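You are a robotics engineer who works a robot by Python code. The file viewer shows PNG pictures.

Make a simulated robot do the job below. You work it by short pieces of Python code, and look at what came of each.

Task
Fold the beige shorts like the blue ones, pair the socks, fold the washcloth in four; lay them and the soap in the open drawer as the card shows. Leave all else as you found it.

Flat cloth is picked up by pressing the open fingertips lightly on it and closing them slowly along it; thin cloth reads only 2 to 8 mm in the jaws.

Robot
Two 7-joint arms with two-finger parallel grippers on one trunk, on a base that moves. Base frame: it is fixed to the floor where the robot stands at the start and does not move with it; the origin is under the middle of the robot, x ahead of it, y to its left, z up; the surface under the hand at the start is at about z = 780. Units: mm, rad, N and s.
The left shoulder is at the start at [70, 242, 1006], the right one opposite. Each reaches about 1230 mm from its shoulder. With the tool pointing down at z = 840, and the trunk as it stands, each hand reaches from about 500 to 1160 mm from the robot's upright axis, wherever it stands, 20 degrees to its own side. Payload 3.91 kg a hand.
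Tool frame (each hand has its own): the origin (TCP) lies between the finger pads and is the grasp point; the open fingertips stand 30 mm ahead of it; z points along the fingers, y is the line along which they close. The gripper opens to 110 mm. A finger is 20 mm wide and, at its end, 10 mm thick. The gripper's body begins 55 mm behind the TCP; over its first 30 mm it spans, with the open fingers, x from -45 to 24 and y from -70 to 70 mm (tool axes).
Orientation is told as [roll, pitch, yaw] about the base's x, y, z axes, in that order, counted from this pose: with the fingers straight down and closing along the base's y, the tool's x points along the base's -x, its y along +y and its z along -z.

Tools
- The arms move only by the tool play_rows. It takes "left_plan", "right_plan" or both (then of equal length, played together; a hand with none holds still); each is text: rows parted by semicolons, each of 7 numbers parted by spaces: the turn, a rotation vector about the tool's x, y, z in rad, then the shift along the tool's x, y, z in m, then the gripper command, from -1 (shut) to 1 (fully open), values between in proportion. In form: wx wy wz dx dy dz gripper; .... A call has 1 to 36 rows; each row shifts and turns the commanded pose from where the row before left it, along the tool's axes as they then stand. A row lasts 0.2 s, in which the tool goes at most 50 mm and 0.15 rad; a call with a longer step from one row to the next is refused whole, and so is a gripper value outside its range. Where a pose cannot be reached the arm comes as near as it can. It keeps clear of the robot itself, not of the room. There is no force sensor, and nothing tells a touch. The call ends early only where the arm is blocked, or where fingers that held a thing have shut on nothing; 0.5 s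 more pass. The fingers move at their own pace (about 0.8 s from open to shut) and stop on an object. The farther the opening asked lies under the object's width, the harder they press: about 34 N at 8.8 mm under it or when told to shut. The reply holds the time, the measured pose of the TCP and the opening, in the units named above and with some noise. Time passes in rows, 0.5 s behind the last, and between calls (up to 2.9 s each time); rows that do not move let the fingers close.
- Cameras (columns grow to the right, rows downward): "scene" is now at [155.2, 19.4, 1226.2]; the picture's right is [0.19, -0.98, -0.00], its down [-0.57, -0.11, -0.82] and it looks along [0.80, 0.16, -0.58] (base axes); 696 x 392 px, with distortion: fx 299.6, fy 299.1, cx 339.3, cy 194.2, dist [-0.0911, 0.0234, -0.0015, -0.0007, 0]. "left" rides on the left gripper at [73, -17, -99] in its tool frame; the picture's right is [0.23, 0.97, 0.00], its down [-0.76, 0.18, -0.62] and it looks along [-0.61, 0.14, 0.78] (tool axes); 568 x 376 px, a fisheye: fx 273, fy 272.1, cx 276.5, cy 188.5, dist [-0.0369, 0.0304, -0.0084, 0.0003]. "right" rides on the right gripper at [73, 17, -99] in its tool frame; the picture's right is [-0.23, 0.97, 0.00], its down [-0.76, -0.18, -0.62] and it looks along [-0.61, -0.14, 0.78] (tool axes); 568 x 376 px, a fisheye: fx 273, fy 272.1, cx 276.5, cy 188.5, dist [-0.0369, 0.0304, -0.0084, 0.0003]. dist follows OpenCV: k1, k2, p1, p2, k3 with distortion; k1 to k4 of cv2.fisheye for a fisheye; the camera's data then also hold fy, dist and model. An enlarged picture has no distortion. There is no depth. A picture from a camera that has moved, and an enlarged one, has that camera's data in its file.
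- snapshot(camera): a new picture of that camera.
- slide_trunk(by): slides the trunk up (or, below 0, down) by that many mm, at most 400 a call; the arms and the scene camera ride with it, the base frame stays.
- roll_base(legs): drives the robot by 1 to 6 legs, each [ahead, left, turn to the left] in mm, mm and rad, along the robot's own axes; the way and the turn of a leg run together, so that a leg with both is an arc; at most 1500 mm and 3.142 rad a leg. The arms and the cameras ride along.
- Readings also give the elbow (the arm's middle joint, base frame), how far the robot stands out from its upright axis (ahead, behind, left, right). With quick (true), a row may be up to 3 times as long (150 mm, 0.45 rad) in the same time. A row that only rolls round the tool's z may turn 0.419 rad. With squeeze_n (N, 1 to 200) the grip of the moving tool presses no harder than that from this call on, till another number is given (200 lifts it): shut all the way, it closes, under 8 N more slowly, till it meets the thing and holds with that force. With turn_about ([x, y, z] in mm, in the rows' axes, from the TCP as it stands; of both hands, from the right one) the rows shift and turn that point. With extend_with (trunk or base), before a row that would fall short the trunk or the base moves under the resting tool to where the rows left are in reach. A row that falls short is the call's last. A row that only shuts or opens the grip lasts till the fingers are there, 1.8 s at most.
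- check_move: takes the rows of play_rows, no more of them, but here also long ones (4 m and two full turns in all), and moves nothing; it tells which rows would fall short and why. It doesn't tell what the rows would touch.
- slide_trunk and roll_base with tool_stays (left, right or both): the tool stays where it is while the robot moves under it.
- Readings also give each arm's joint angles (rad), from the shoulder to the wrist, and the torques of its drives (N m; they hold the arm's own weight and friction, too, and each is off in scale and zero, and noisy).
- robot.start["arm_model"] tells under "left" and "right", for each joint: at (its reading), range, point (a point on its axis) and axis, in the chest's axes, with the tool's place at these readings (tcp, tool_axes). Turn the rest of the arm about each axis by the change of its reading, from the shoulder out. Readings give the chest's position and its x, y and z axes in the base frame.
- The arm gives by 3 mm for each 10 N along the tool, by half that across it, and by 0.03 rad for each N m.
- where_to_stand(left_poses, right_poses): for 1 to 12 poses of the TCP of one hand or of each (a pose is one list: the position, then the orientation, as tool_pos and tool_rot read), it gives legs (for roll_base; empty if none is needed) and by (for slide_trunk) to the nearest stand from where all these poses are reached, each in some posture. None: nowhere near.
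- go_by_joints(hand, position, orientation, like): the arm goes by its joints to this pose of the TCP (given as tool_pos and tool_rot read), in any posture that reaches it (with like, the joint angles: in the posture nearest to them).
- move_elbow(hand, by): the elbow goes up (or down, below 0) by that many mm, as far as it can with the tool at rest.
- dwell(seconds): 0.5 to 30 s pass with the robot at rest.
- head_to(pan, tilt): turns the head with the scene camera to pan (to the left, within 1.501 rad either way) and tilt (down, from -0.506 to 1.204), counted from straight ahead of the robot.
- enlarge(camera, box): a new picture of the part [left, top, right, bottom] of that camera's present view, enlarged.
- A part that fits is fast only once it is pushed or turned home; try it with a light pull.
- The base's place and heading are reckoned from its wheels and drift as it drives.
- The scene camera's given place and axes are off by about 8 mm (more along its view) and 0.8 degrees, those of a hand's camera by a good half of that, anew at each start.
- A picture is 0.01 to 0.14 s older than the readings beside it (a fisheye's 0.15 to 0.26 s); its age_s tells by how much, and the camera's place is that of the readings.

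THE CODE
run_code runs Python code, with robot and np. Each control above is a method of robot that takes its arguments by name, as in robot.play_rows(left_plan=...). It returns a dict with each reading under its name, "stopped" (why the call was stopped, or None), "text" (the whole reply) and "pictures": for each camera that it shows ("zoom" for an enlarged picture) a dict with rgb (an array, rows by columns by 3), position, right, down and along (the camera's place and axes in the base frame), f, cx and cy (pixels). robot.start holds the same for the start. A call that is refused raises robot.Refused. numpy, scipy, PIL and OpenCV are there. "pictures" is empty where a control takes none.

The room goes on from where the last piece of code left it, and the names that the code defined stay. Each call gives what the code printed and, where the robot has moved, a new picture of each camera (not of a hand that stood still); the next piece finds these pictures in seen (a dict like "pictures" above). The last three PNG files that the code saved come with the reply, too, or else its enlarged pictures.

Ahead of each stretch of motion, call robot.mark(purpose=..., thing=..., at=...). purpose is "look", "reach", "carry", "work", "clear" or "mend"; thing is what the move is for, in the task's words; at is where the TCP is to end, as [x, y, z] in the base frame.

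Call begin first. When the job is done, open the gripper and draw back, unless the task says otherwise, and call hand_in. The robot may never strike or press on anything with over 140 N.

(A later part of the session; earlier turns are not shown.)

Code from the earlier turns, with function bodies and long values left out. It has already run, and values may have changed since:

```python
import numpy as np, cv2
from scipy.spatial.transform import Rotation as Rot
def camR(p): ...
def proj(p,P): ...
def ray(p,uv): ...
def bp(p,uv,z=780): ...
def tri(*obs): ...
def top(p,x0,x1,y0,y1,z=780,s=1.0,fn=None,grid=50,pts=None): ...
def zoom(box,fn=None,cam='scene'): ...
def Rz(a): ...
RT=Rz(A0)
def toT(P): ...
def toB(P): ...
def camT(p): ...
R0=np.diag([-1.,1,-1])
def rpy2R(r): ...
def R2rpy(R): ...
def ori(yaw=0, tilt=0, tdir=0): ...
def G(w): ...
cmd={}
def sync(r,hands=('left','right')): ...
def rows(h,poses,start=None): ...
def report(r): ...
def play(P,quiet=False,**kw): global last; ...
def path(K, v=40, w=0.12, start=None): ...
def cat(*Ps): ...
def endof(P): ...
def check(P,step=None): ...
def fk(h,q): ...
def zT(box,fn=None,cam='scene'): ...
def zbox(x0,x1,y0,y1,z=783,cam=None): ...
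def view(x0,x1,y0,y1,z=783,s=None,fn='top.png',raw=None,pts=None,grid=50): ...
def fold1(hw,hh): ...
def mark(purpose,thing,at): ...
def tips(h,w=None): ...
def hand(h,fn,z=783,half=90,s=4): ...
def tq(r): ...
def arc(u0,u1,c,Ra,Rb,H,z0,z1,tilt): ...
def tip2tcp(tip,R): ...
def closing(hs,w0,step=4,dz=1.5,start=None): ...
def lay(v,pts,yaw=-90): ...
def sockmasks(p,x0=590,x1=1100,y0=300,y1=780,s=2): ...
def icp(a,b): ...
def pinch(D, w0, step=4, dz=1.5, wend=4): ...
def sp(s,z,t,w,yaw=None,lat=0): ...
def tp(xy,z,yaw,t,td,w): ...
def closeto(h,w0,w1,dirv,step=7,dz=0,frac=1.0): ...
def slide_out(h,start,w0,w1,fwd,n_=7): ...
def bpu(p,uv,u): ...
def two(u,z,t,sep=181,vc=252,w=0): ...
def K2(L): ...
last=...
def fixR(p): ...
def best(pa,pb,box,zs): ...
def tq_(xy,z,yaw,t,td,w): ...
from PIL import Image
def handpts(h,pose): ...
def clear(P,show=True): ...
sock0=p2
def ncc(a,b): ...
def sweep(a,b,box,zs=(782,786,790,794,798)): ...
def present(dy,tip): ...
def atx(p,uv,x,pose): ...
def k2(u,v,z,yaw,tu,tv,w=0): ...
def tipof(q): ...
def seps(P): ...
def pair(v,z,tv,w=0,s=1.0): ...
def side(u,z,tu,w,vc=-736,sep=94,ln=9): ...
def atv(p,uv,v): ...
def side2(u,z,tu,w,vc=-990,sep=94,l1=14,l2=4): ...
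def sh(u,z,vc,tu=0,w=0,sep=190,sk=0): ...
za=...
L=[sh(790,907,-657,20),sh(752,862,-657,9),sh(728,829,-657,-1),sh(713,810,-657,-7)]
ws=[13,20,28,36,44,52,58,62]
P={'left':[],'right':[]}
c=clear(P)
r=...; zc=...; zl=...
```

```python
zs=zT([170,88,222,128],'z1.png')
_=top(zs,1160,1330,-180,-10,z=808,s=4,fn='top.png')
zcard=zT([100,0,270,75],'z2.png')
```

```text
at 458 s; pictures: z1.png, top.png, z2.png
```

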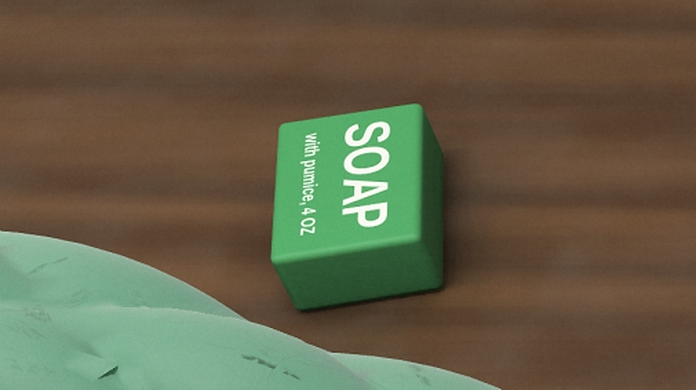

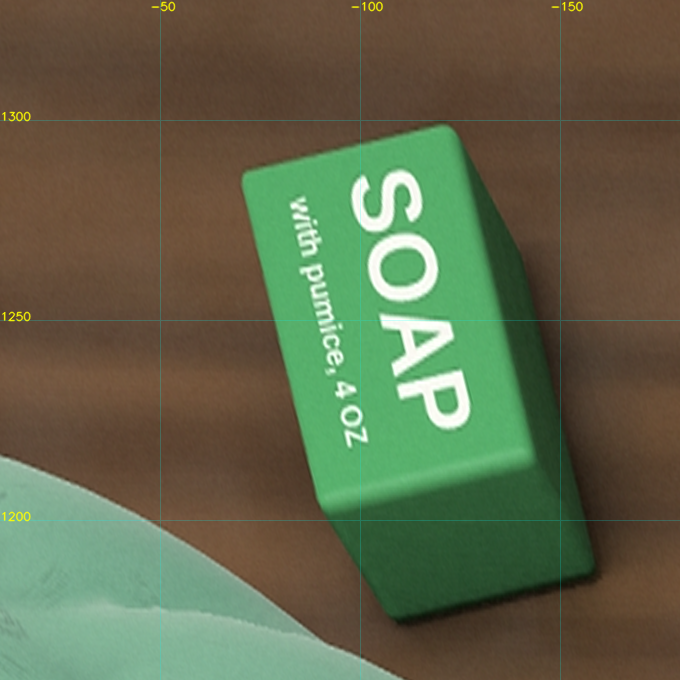

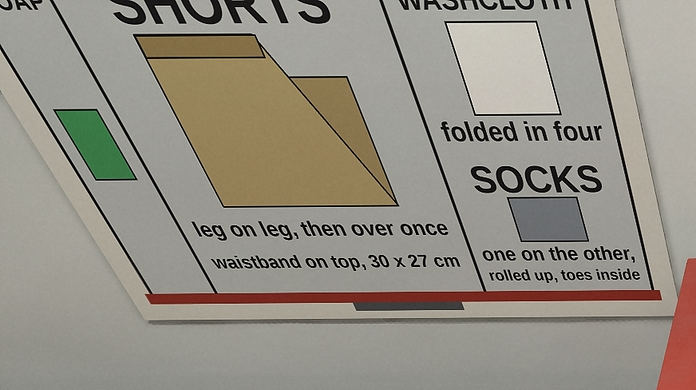

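```python
print(last['text'])
KL=[k2(730,-562,880,-90,0,0,70),k2(800,-470,985,-88,0,0,85),k2(1050,-220,975,-80,0,0,104),k2(1240,-112,880,-76.5,0,0,110),k2(1256,-104,786,-76.5,0,0,110)]
P=path({'left':KL},v=45); clear(P); r=check(P)
def poseB(q): 
    Rb=RT@q[1]; return [float(x) for x in toB(q[0])]+[float(x) for x in Rot.from_matrix(Rb@R0.T).as_euler('xyz')]
print(poseB(cmd['left']), last['left_tool_pos'], last['left_tool_rot'])
r=robot.where_to_stand(left_poses=[poseB(KL[-1]),poseB(KL[-2]),poseB(k2(842,-437,804,-90,0,0,85))]); print(r['text'])
```

```text
t: 458.3
left_tool_pos: [800.9, -445.8, 835.8]
left_tool_rot: [0.037, -0.002, -1.417]
left_width: 61.5
left_joint angles: [1.396, 0.614, -2.025, 2.22, 1.052, -1.241, 0.183]
left_joint torques: [37.26, 5.8, 12.71, 5.82, -0.21, -0.25, -0.31]
left_elbow: [759.0, 19.0, 1211.0]
right_tool_pos: [830.3, -633.3, 835.7]
right_tool_rot: [0.037, 0.005, -1.417]
right_width: 61.8
right_joint angles: [1.379, 0.77, -2.014, 2.255, -2.114, 1.227, 0.03]
right_joint torques: [24.91, 0.11, 13.51, 10.43, 0.41, 0.14, 0.18]
right_elbow: [861.0, -1100.0, 1213.0]
left joints allow a turn about the tool's z of: [3.491, -3.491]
right joints allow a turn about the tool's z of: [3.665, -3.316]
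trunk travel left (down, up): [-751.0, 189.0]
robot x, y, heading: [316.2, -573.6, 0.134]
stands out: [620.0, 270.0, 620.0, 690.0]
chest position: [324.1, -573.3, 1306.4]
chest axes: [[0.9908, 0.1354, -0.008], [-0.1354, 0.9908, 0.0005], [0.008, 0.0006, 1.0]]
head pan, tilt: [0.0, 0.949]
{('left', 'front'): (6.9, 0)}
every row is in reach
[802.1352602097794, -444.9493211919889, 833.9817248105729, 0.03490658503988664, 0.0, -1.4177963267948965] [800.9, -445.8, 835.8] [0.037, -0.002, -1.417]
legs: [[225.0, 75.0, 0.0]]
by: 0.0
at 458 s; pictures: scene
```

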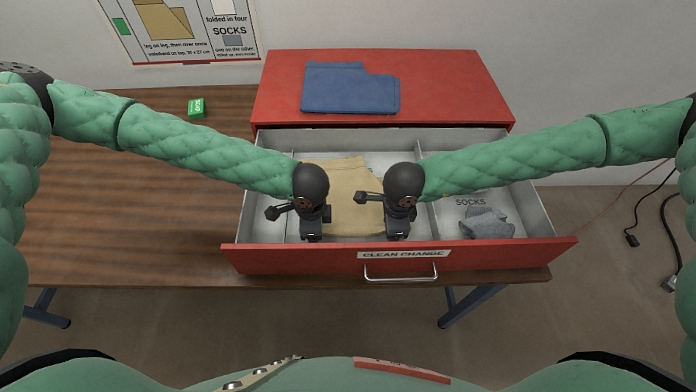

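```python
Pt=path({'left':KL[:-1]+[k2(1272,-104,786,-76.5,0,0,110)]},v=45); r=check(Pt)
KL=[k2(733,-562,875,-90,0,0,66),k2(800,-480,985,-88,0,0,82),k2(1050,-225,975,-80,0,0,104),k2(1250,-107,858,-76.5,0,0,110)]
KR=[k2(733,-752,875,-90,0,0,66),k2(725,-800,985,-88,0,0,80),k2(690,-900,1060,-80,0,0,100),k2(680,-920,1070,-78,0,0,110)]
P=path({'left':KL,'right':KR},v=[24,40,46,36]); c=clear(P); r2=check(P)
if 'every row' in r2['text'] and min(v[0] for v in c.values())>3:
    mark('reach','soap',P['left'][-1][0])
    r=play(P)
    zl=zT([160,0,420,240],'z2.png',cam='left')
    _=top(zl,1180,1330,-180,-30,z=805,s=4,fn='top2.png',grid=25)
    pv=view(660,1030,-880,-470,z=806,raw=None,fn='top.png')
```

```text
left hand would fall short: row 24 (row 24: the arm is stretched; short by 18.0 mm and 0.0 rad; the last pose is in reach with the trunk moved by -50.0 mm; with extend_with the robot looks for a place from which the rows are in reach)
{('left', 'front'): (5.9, 0), ('right', 'front'): (6.6, 0), 'hands': (52.0, 1)}
every row is in reach
t=464.3
 left [1249.1 -106.1  887.4] err [-0.9  0.9 -0.6] rot err [0.1 0.2 0.4] w=107.5 j=[1.41, 0.61, -1.79, 0.68, 1.73, -1.27, -1.24] elbow [ 759. -103. 1227.]
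 right [ 680.1 -921.2 1099.2] err [ 0.1 -1.2 -0.8] rot err [-0.   0.1 -0. ] w=109.8 j=[1.78, 1.29, -1.84, 2.53, -1.6, 1.49, -0.57] elbow [  459. -1373.  1337.]
at 464 s; pictures: scene, right, left, z2.png, top2.png, top.png
```

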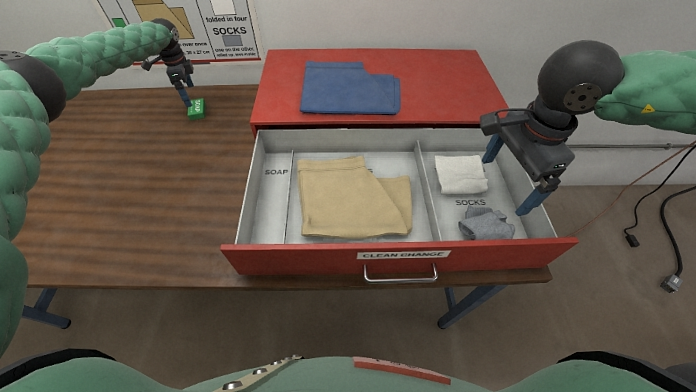

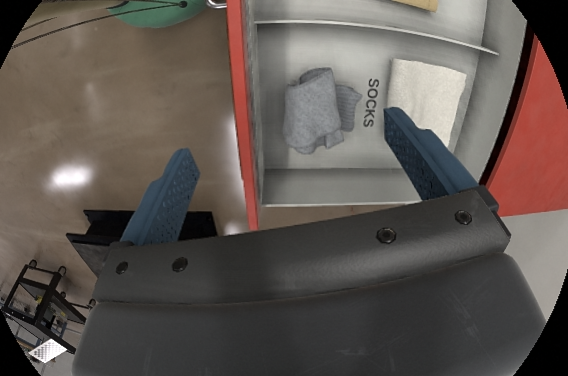

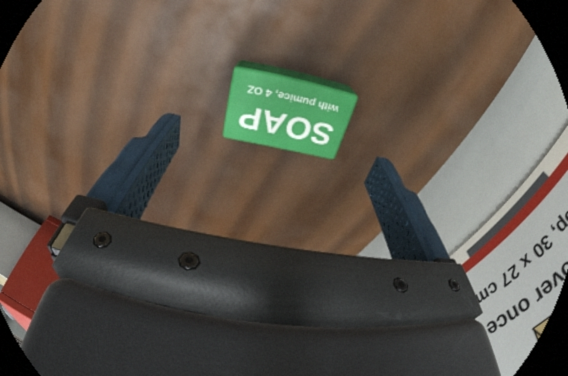

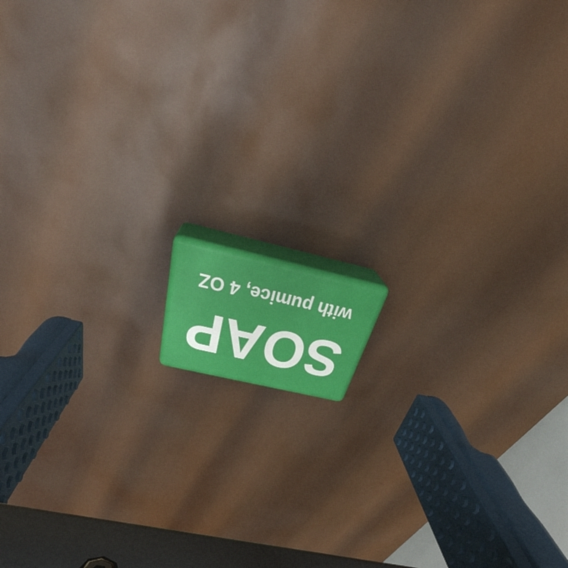

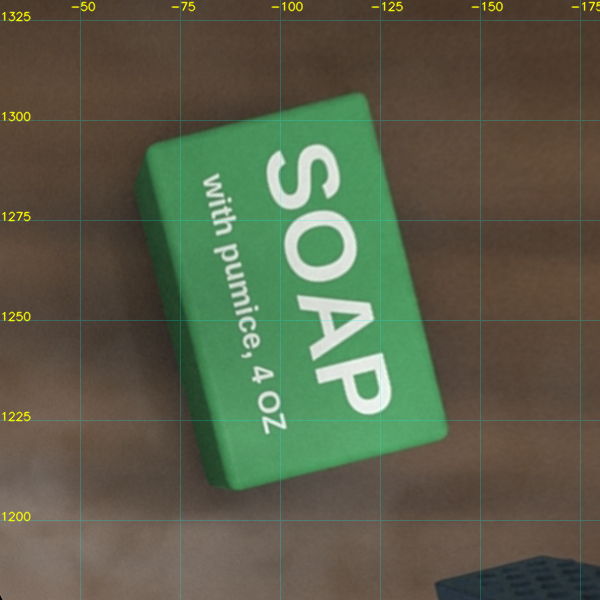

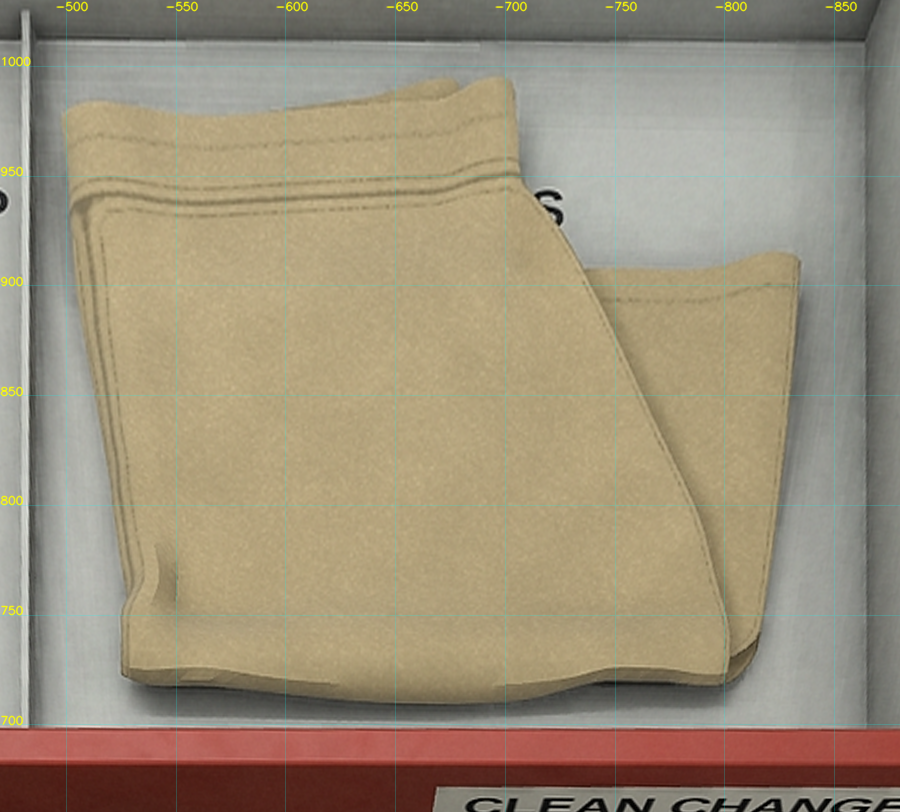

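```python
KL=[k2(1253,-104,825,-76.2,0,0,110),k2(1254,-103,790,-76.2,0,0,110)]
P=path({'left':KL},v=[18,14]); r=check(P)
if 'every row' in r['text']:
    mark('reach','soap',P['left'][-1][0])
    q=P['left'][-1]
    P['left']+=[(q[0],q[1],w) for w in (96,78)]
    r=play(P)
    zl=zT([130,30,450,250],'z2.png',cam='left')
```

```text
every row is in reach
t=467.7
 left [1252.5  -99.8  819.4] err [-1.5  3.2 -0.6] rot err [0.1 0.4 0.1] w=87.2 j=[1.31, 0.51, -1.73, 0.48, 1.73, -1.24, -1.35] elbow [ 772. -148. 1177.]
 right [ 680.1 -921.2 1099.2] err [ 0.1 -1.2 -0.8] rot err [-0.   0.1 -0. ] w=109.8 j=[1.78, 1.3, -1.84, 2.53, -1.6, 1.49, -0.57] elbow [  459. -1373.  1337.]
at 468 s; pictures: scene, left, z2.png
```

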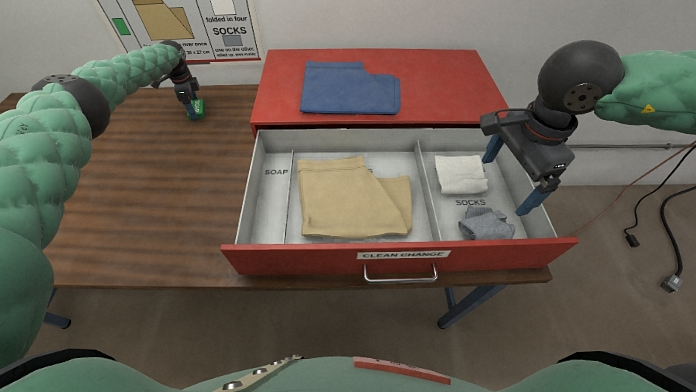

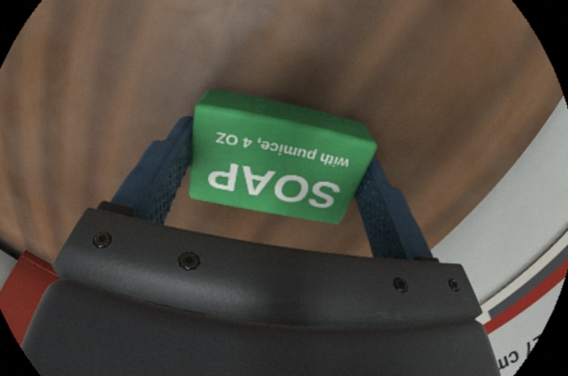

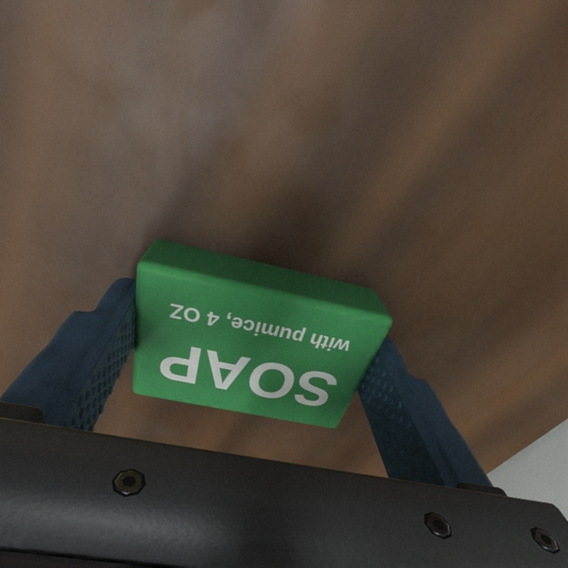

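```python
pl,Rl,_=cmd['left']; pm=toT(last['left_tool_pos'])
for z in (806,810):
    C=bp(zl,np.array([[137.,265],[393,322],[338,429],[133,392]]),z); print(z,((C-pm)@Rl).round(1).tolist())
KL=[k2(1235,-108,850,-77,0,0,78),k2(1080,-200,960,-82,0,0,78),k2(900,-370,960,-89,0,0,78),k2(845,-434,905,-90,0,0,78),k2(842,-437,850,-90,0,0,78)]
P=path({'left':KL},v=[22,40,42,30,20]); c=clear(P); r=check(P)
if 'every row' in r['text'] and min(v[0] for v in c.values())>3:
    mark('carry','soap',P['left'][-1][0])
    r=play(P)
    zl=zT([110,0,470,250],'z2.png',cam='left')
    za=zT([230,140,330,240],'z1.png')
```

```text
806 [[22.9, -43.8, 13.4], [23.1, 45.6, 13.4], [-32.4, 47.1, 13.4], [-32.0, -43.4, 13.4]]
810 [[24.6, -42.8, 9.4], [24.9, 43.4, 9.4], [-28.7, 44.8, 9.4], [-28.3, -42.4, 9.4]]
{('left', 'lwall'): (31.8, 18)}
every row is in reach
t=473.2
 left [ 842.  -435.7  879.5] err [ 0.   1.3 -0.5] rot err [0.1 0.  0.4] w=87.2 j=[1.49, 0.85, -1.97, 2.09, 1.28, -1.2, -0.24] elbow [ 684.    4. 1264.]
 right [ 680.2 -921.4 1099.4] err [ 0.2 -1.4 -0.6] rot err [-0.   0.1 -0. ] w=109.8 j=[1.79, 1.29, -1.84, 2.53, -1.59, 1.49, -0.57] elbow [  460. -1372.  1337.]
at 473 s; pictures: scene, left, z2.png, z1.png
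```

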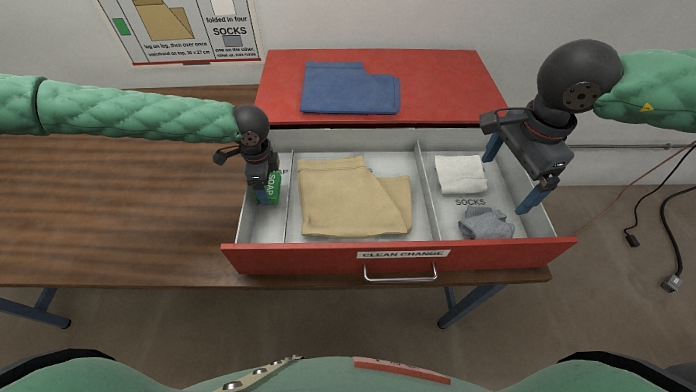

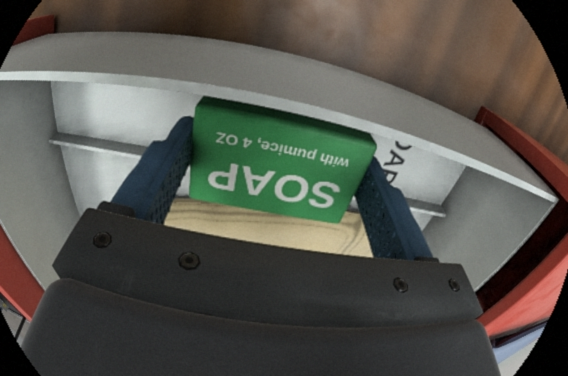

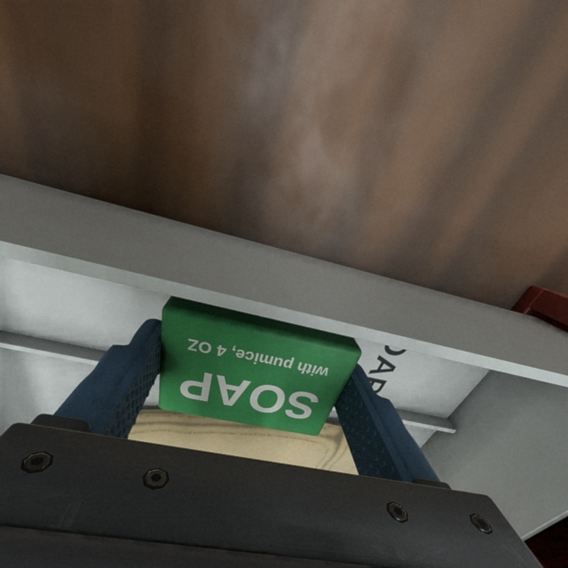

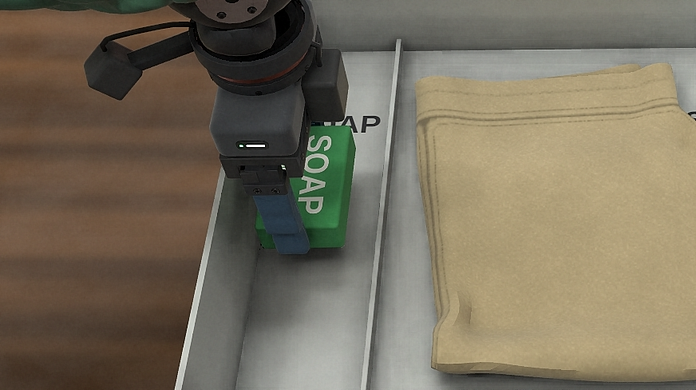

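```python
print('wall',bp(zl,np.array([[284.,322],[100,279],[480,368]]),897).round().tolist(),'div',bp(zl,np.array([[60.,343],[430,420]]),815).round().tolist())
print('scene floor edges',bp(za,np.array([[253.,290],[372,290]]),798).round().tolist())
P=path({'left':[k2(842,-437,822,-90,0,0,78),k2(842,-437,807.5,-90,0,0,78)]},v=[15,9]); c=clear(P)
if min(v[0] for v in c.values())>3:
    mark('carry','soap',P['left'][-1][0])
    r=play(P); tq(r)
pbl=view(1030,1350,-880,-520,z=930,raw=None,fn='top.png')
```

```text
wall [[842.0, -395.0, 897.0], [788.0, -395.0, 897.0], [913.0, -395.0, 897.0]] div [[724.0, -474.0, 815.0], [998.0, -478.0, 815.0]]
scene floor edges [[790.0, -395.0, 798.0], [789.0, -479.0, 798.0]]
{('left', 'lwall'): (20.0, 3), ('left', 'sdiv'): (33.0, 3)}
t=474.6
 left [ 841.9 -435.8  838.3] err [-0.1  1.2  0.8] rot err [0.2 0.2 0.3] w=87.2 j=[1.46, 0.83, -2.0, 2.05, 1.24, -1.16, -0.24] elbow [ 690.   -5. 1245.]
 right [ 680.  -921.4 1099.5] err [ 0.  -1.4 -0.5] rot err [-0.   0.1 -0. ] w=109.8 j=[1.79, 1.29, -1.84, 2.53, -1.59, 1.49, -0.57] elbow [  460. -1372.  1336.]
{'left': [38.9, 7.0, 15.6, 4.8, -0.5, 0.2, -0.2], 'right': [16.6, -9.6, 14.9, 2.1, 0.4, 0.0, 0.2]}
at 475 s; pictures: scene, left, top.png
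```

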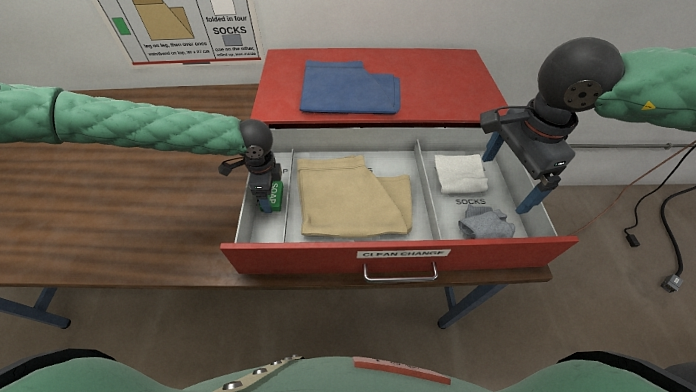

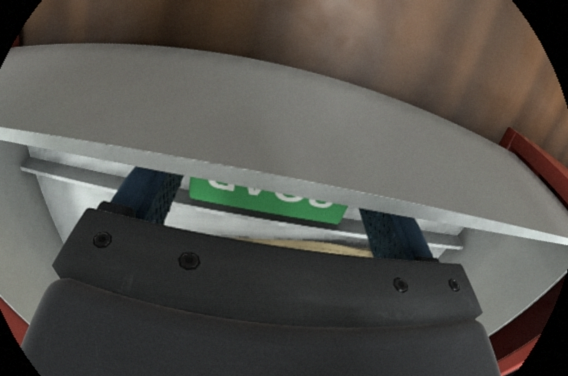

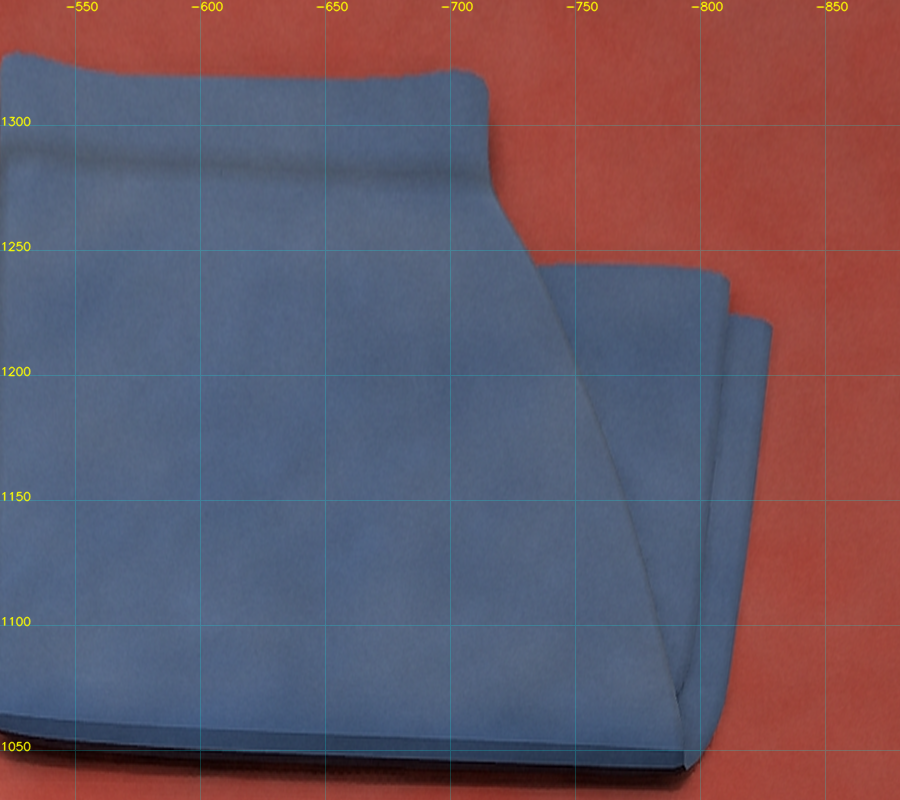

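```python
p,R,_=cmd['left']
P0={'left':[(p,R,96),(p,R,108)]}
P1=path({'left':[k2(842,-437,870,-90,0,0,110),k2(815,-415,980,-88,0,0,110),k2(700,-290,1070,-80,0,0,110)]},v=[22,36,42],start=endof(P0))
P=cat(P0,P1); c=clear(P); r=check(P)
if 'every row' in r['text'] and min(v[0] for v in c.values())>3:
    mark('clear','soap',P['left'][-1][0])
    r=play(P)
    zall=zT([215,115,585,290],'z1.png')
    zr=fixR(zT([265,45,385,175],'z2.png',cam='right'))
    zsk=zT([425,145,535,245],'z3.png')
```

```text
{('left', 'lwall'): (20.0, 0), ('left', 'sdiv'): (33.0, 0)}
every row is in reach
t=478.9
 left [ 698.3 -288.7 1100.4] err [-1.7  1.3  0.4] rot err [0.1 0.2 0. ] w=108.2 j=[1.78, 1.37, -1.83, 2.49, 1.55, -1.5, -0.26] elbow [ 448.  147. 1328.]
 right [ 680. -920. 1100.] err [0. 0. 0.] rot err [-0.1  0.1 -0. ] w=109.8 j=[1.78, 1.29, -1.84, 2.52, -1.59, 1.49, -0.57] elbow [  461. -1371.  1337.]
at 479 s; pictures: scene, left, z1.png, z2.png, z3.png
```

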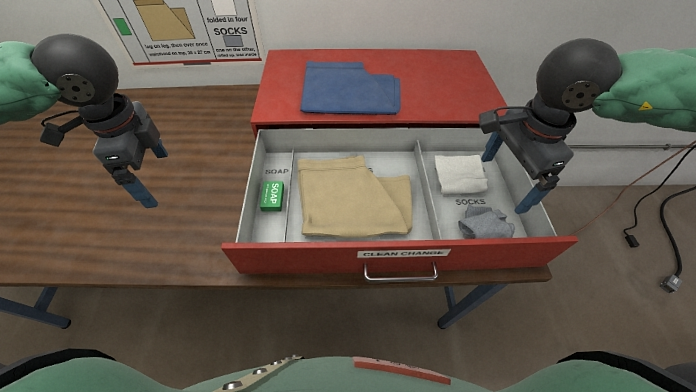

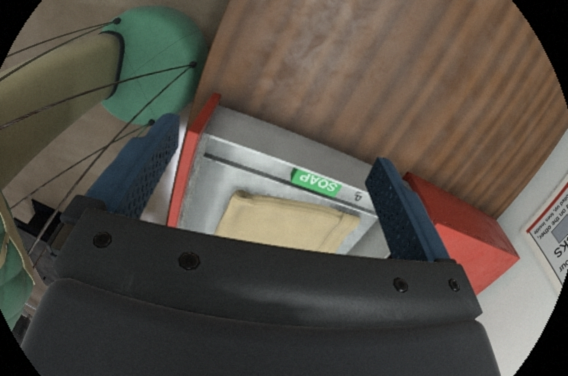

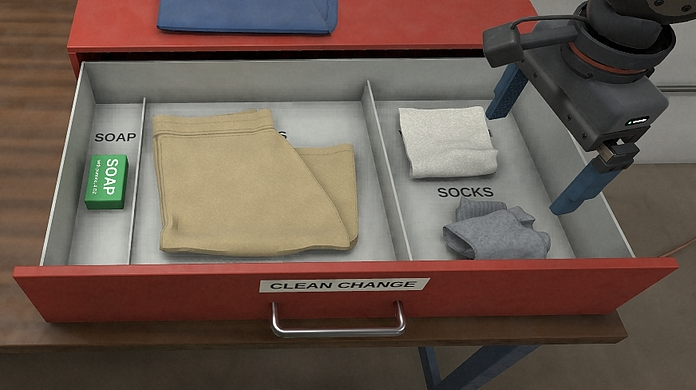

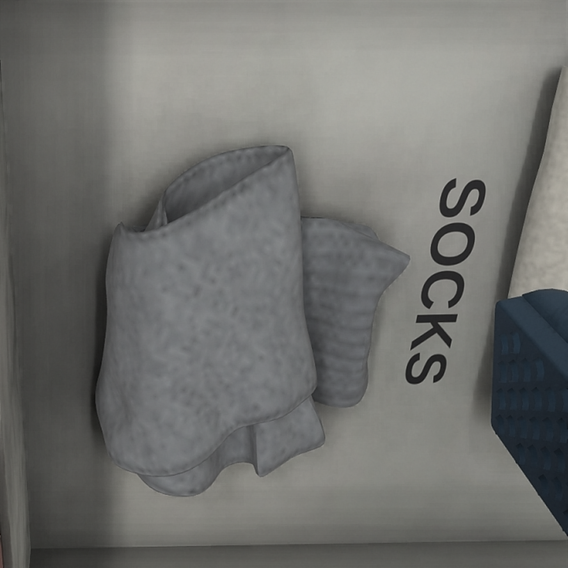

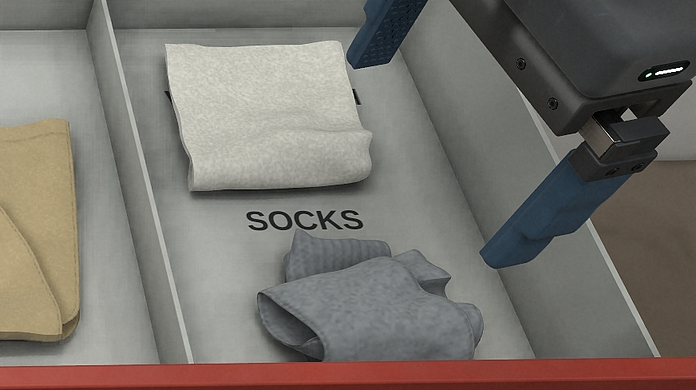

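```python
zr2=fixR(zT([280,85,370,165],'z2.png',cam='right'))
zs2=zT([452,198,522,246],'z1.png')
Image.fromarray(np.hstack([top(q,650,850,-1120,-910,z=zz_,s=3,grid=25) for q,zz_ in ((zr,820),(sock0,820))])).save('top2.png')
print(zr['position'],zs2['position'])
```

```text
[ 679.6 -844.2 1199.1] [ 359.7 -617.  1497.5]
at 479 s; pictures: z2.png, z1.png, top2.png
```

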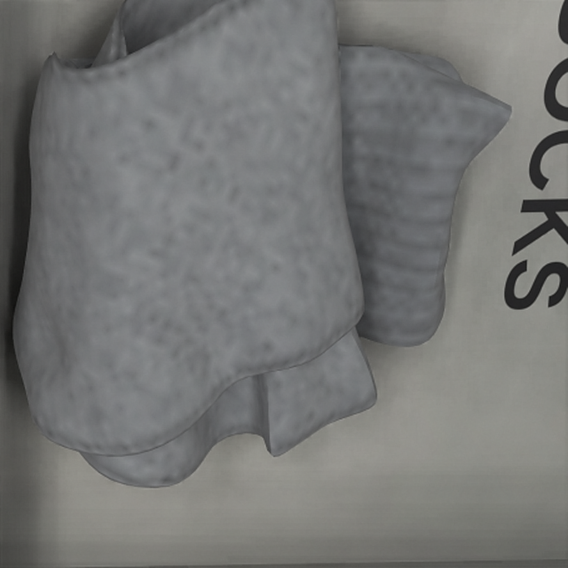

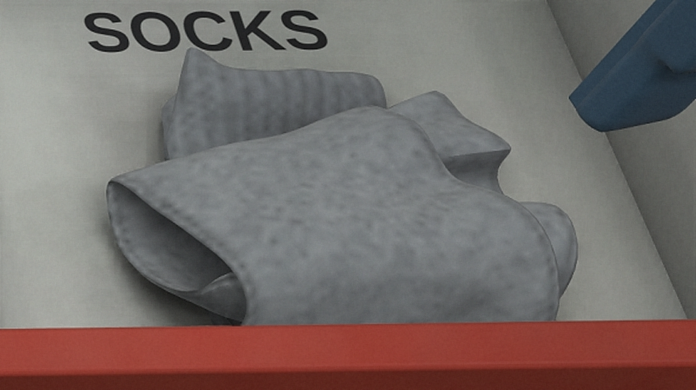

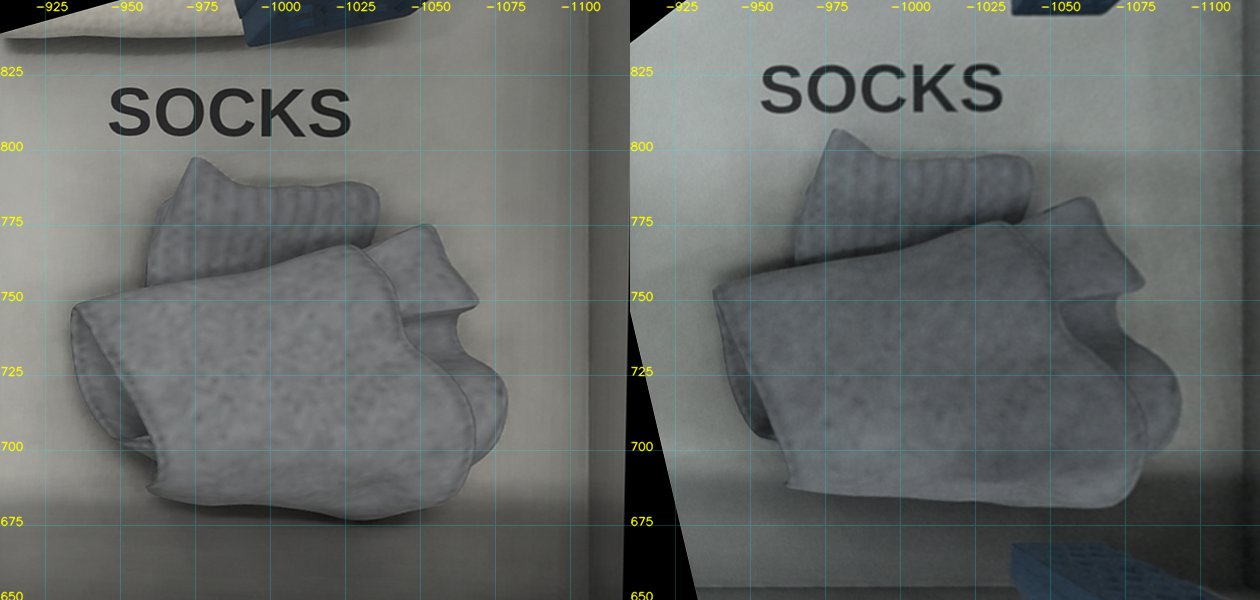

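```python
p0=camT(robot.start['pictures']['scene'])
im=top(p0,550,1350,-300,900,z=781,s=0.9,fn='top.png',grid=100)
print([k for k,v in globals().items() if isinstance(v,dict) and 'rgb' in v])
```

```text
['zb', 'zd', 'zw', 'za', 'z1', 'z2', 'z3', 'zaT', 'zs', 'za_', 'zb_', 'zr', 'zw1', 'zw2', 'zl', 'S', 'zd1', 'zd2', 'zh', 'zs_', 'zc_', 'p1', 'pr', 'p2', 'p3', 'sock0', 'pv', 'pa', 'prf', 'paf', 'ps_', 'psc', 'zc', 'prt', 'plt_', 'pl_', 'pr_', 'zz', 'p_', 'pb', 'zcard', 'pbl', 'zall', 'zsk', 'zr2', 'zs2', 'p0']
at 479 s; pictures: top.png
```

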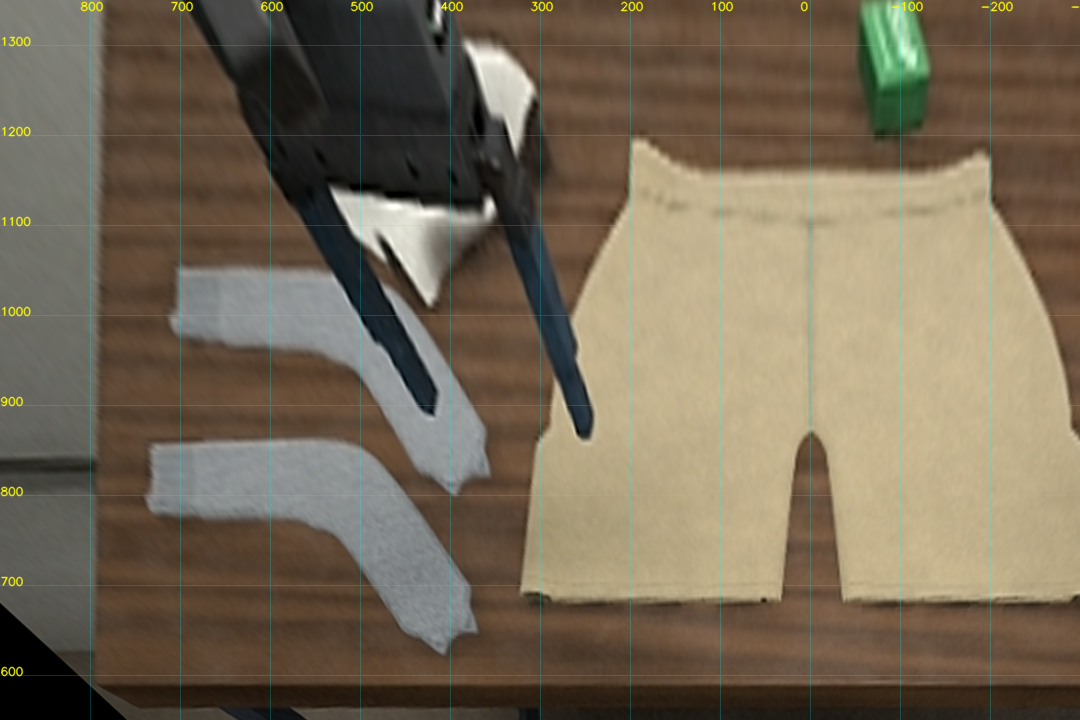

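Request:
hand_in()

```text
Handed in.
```

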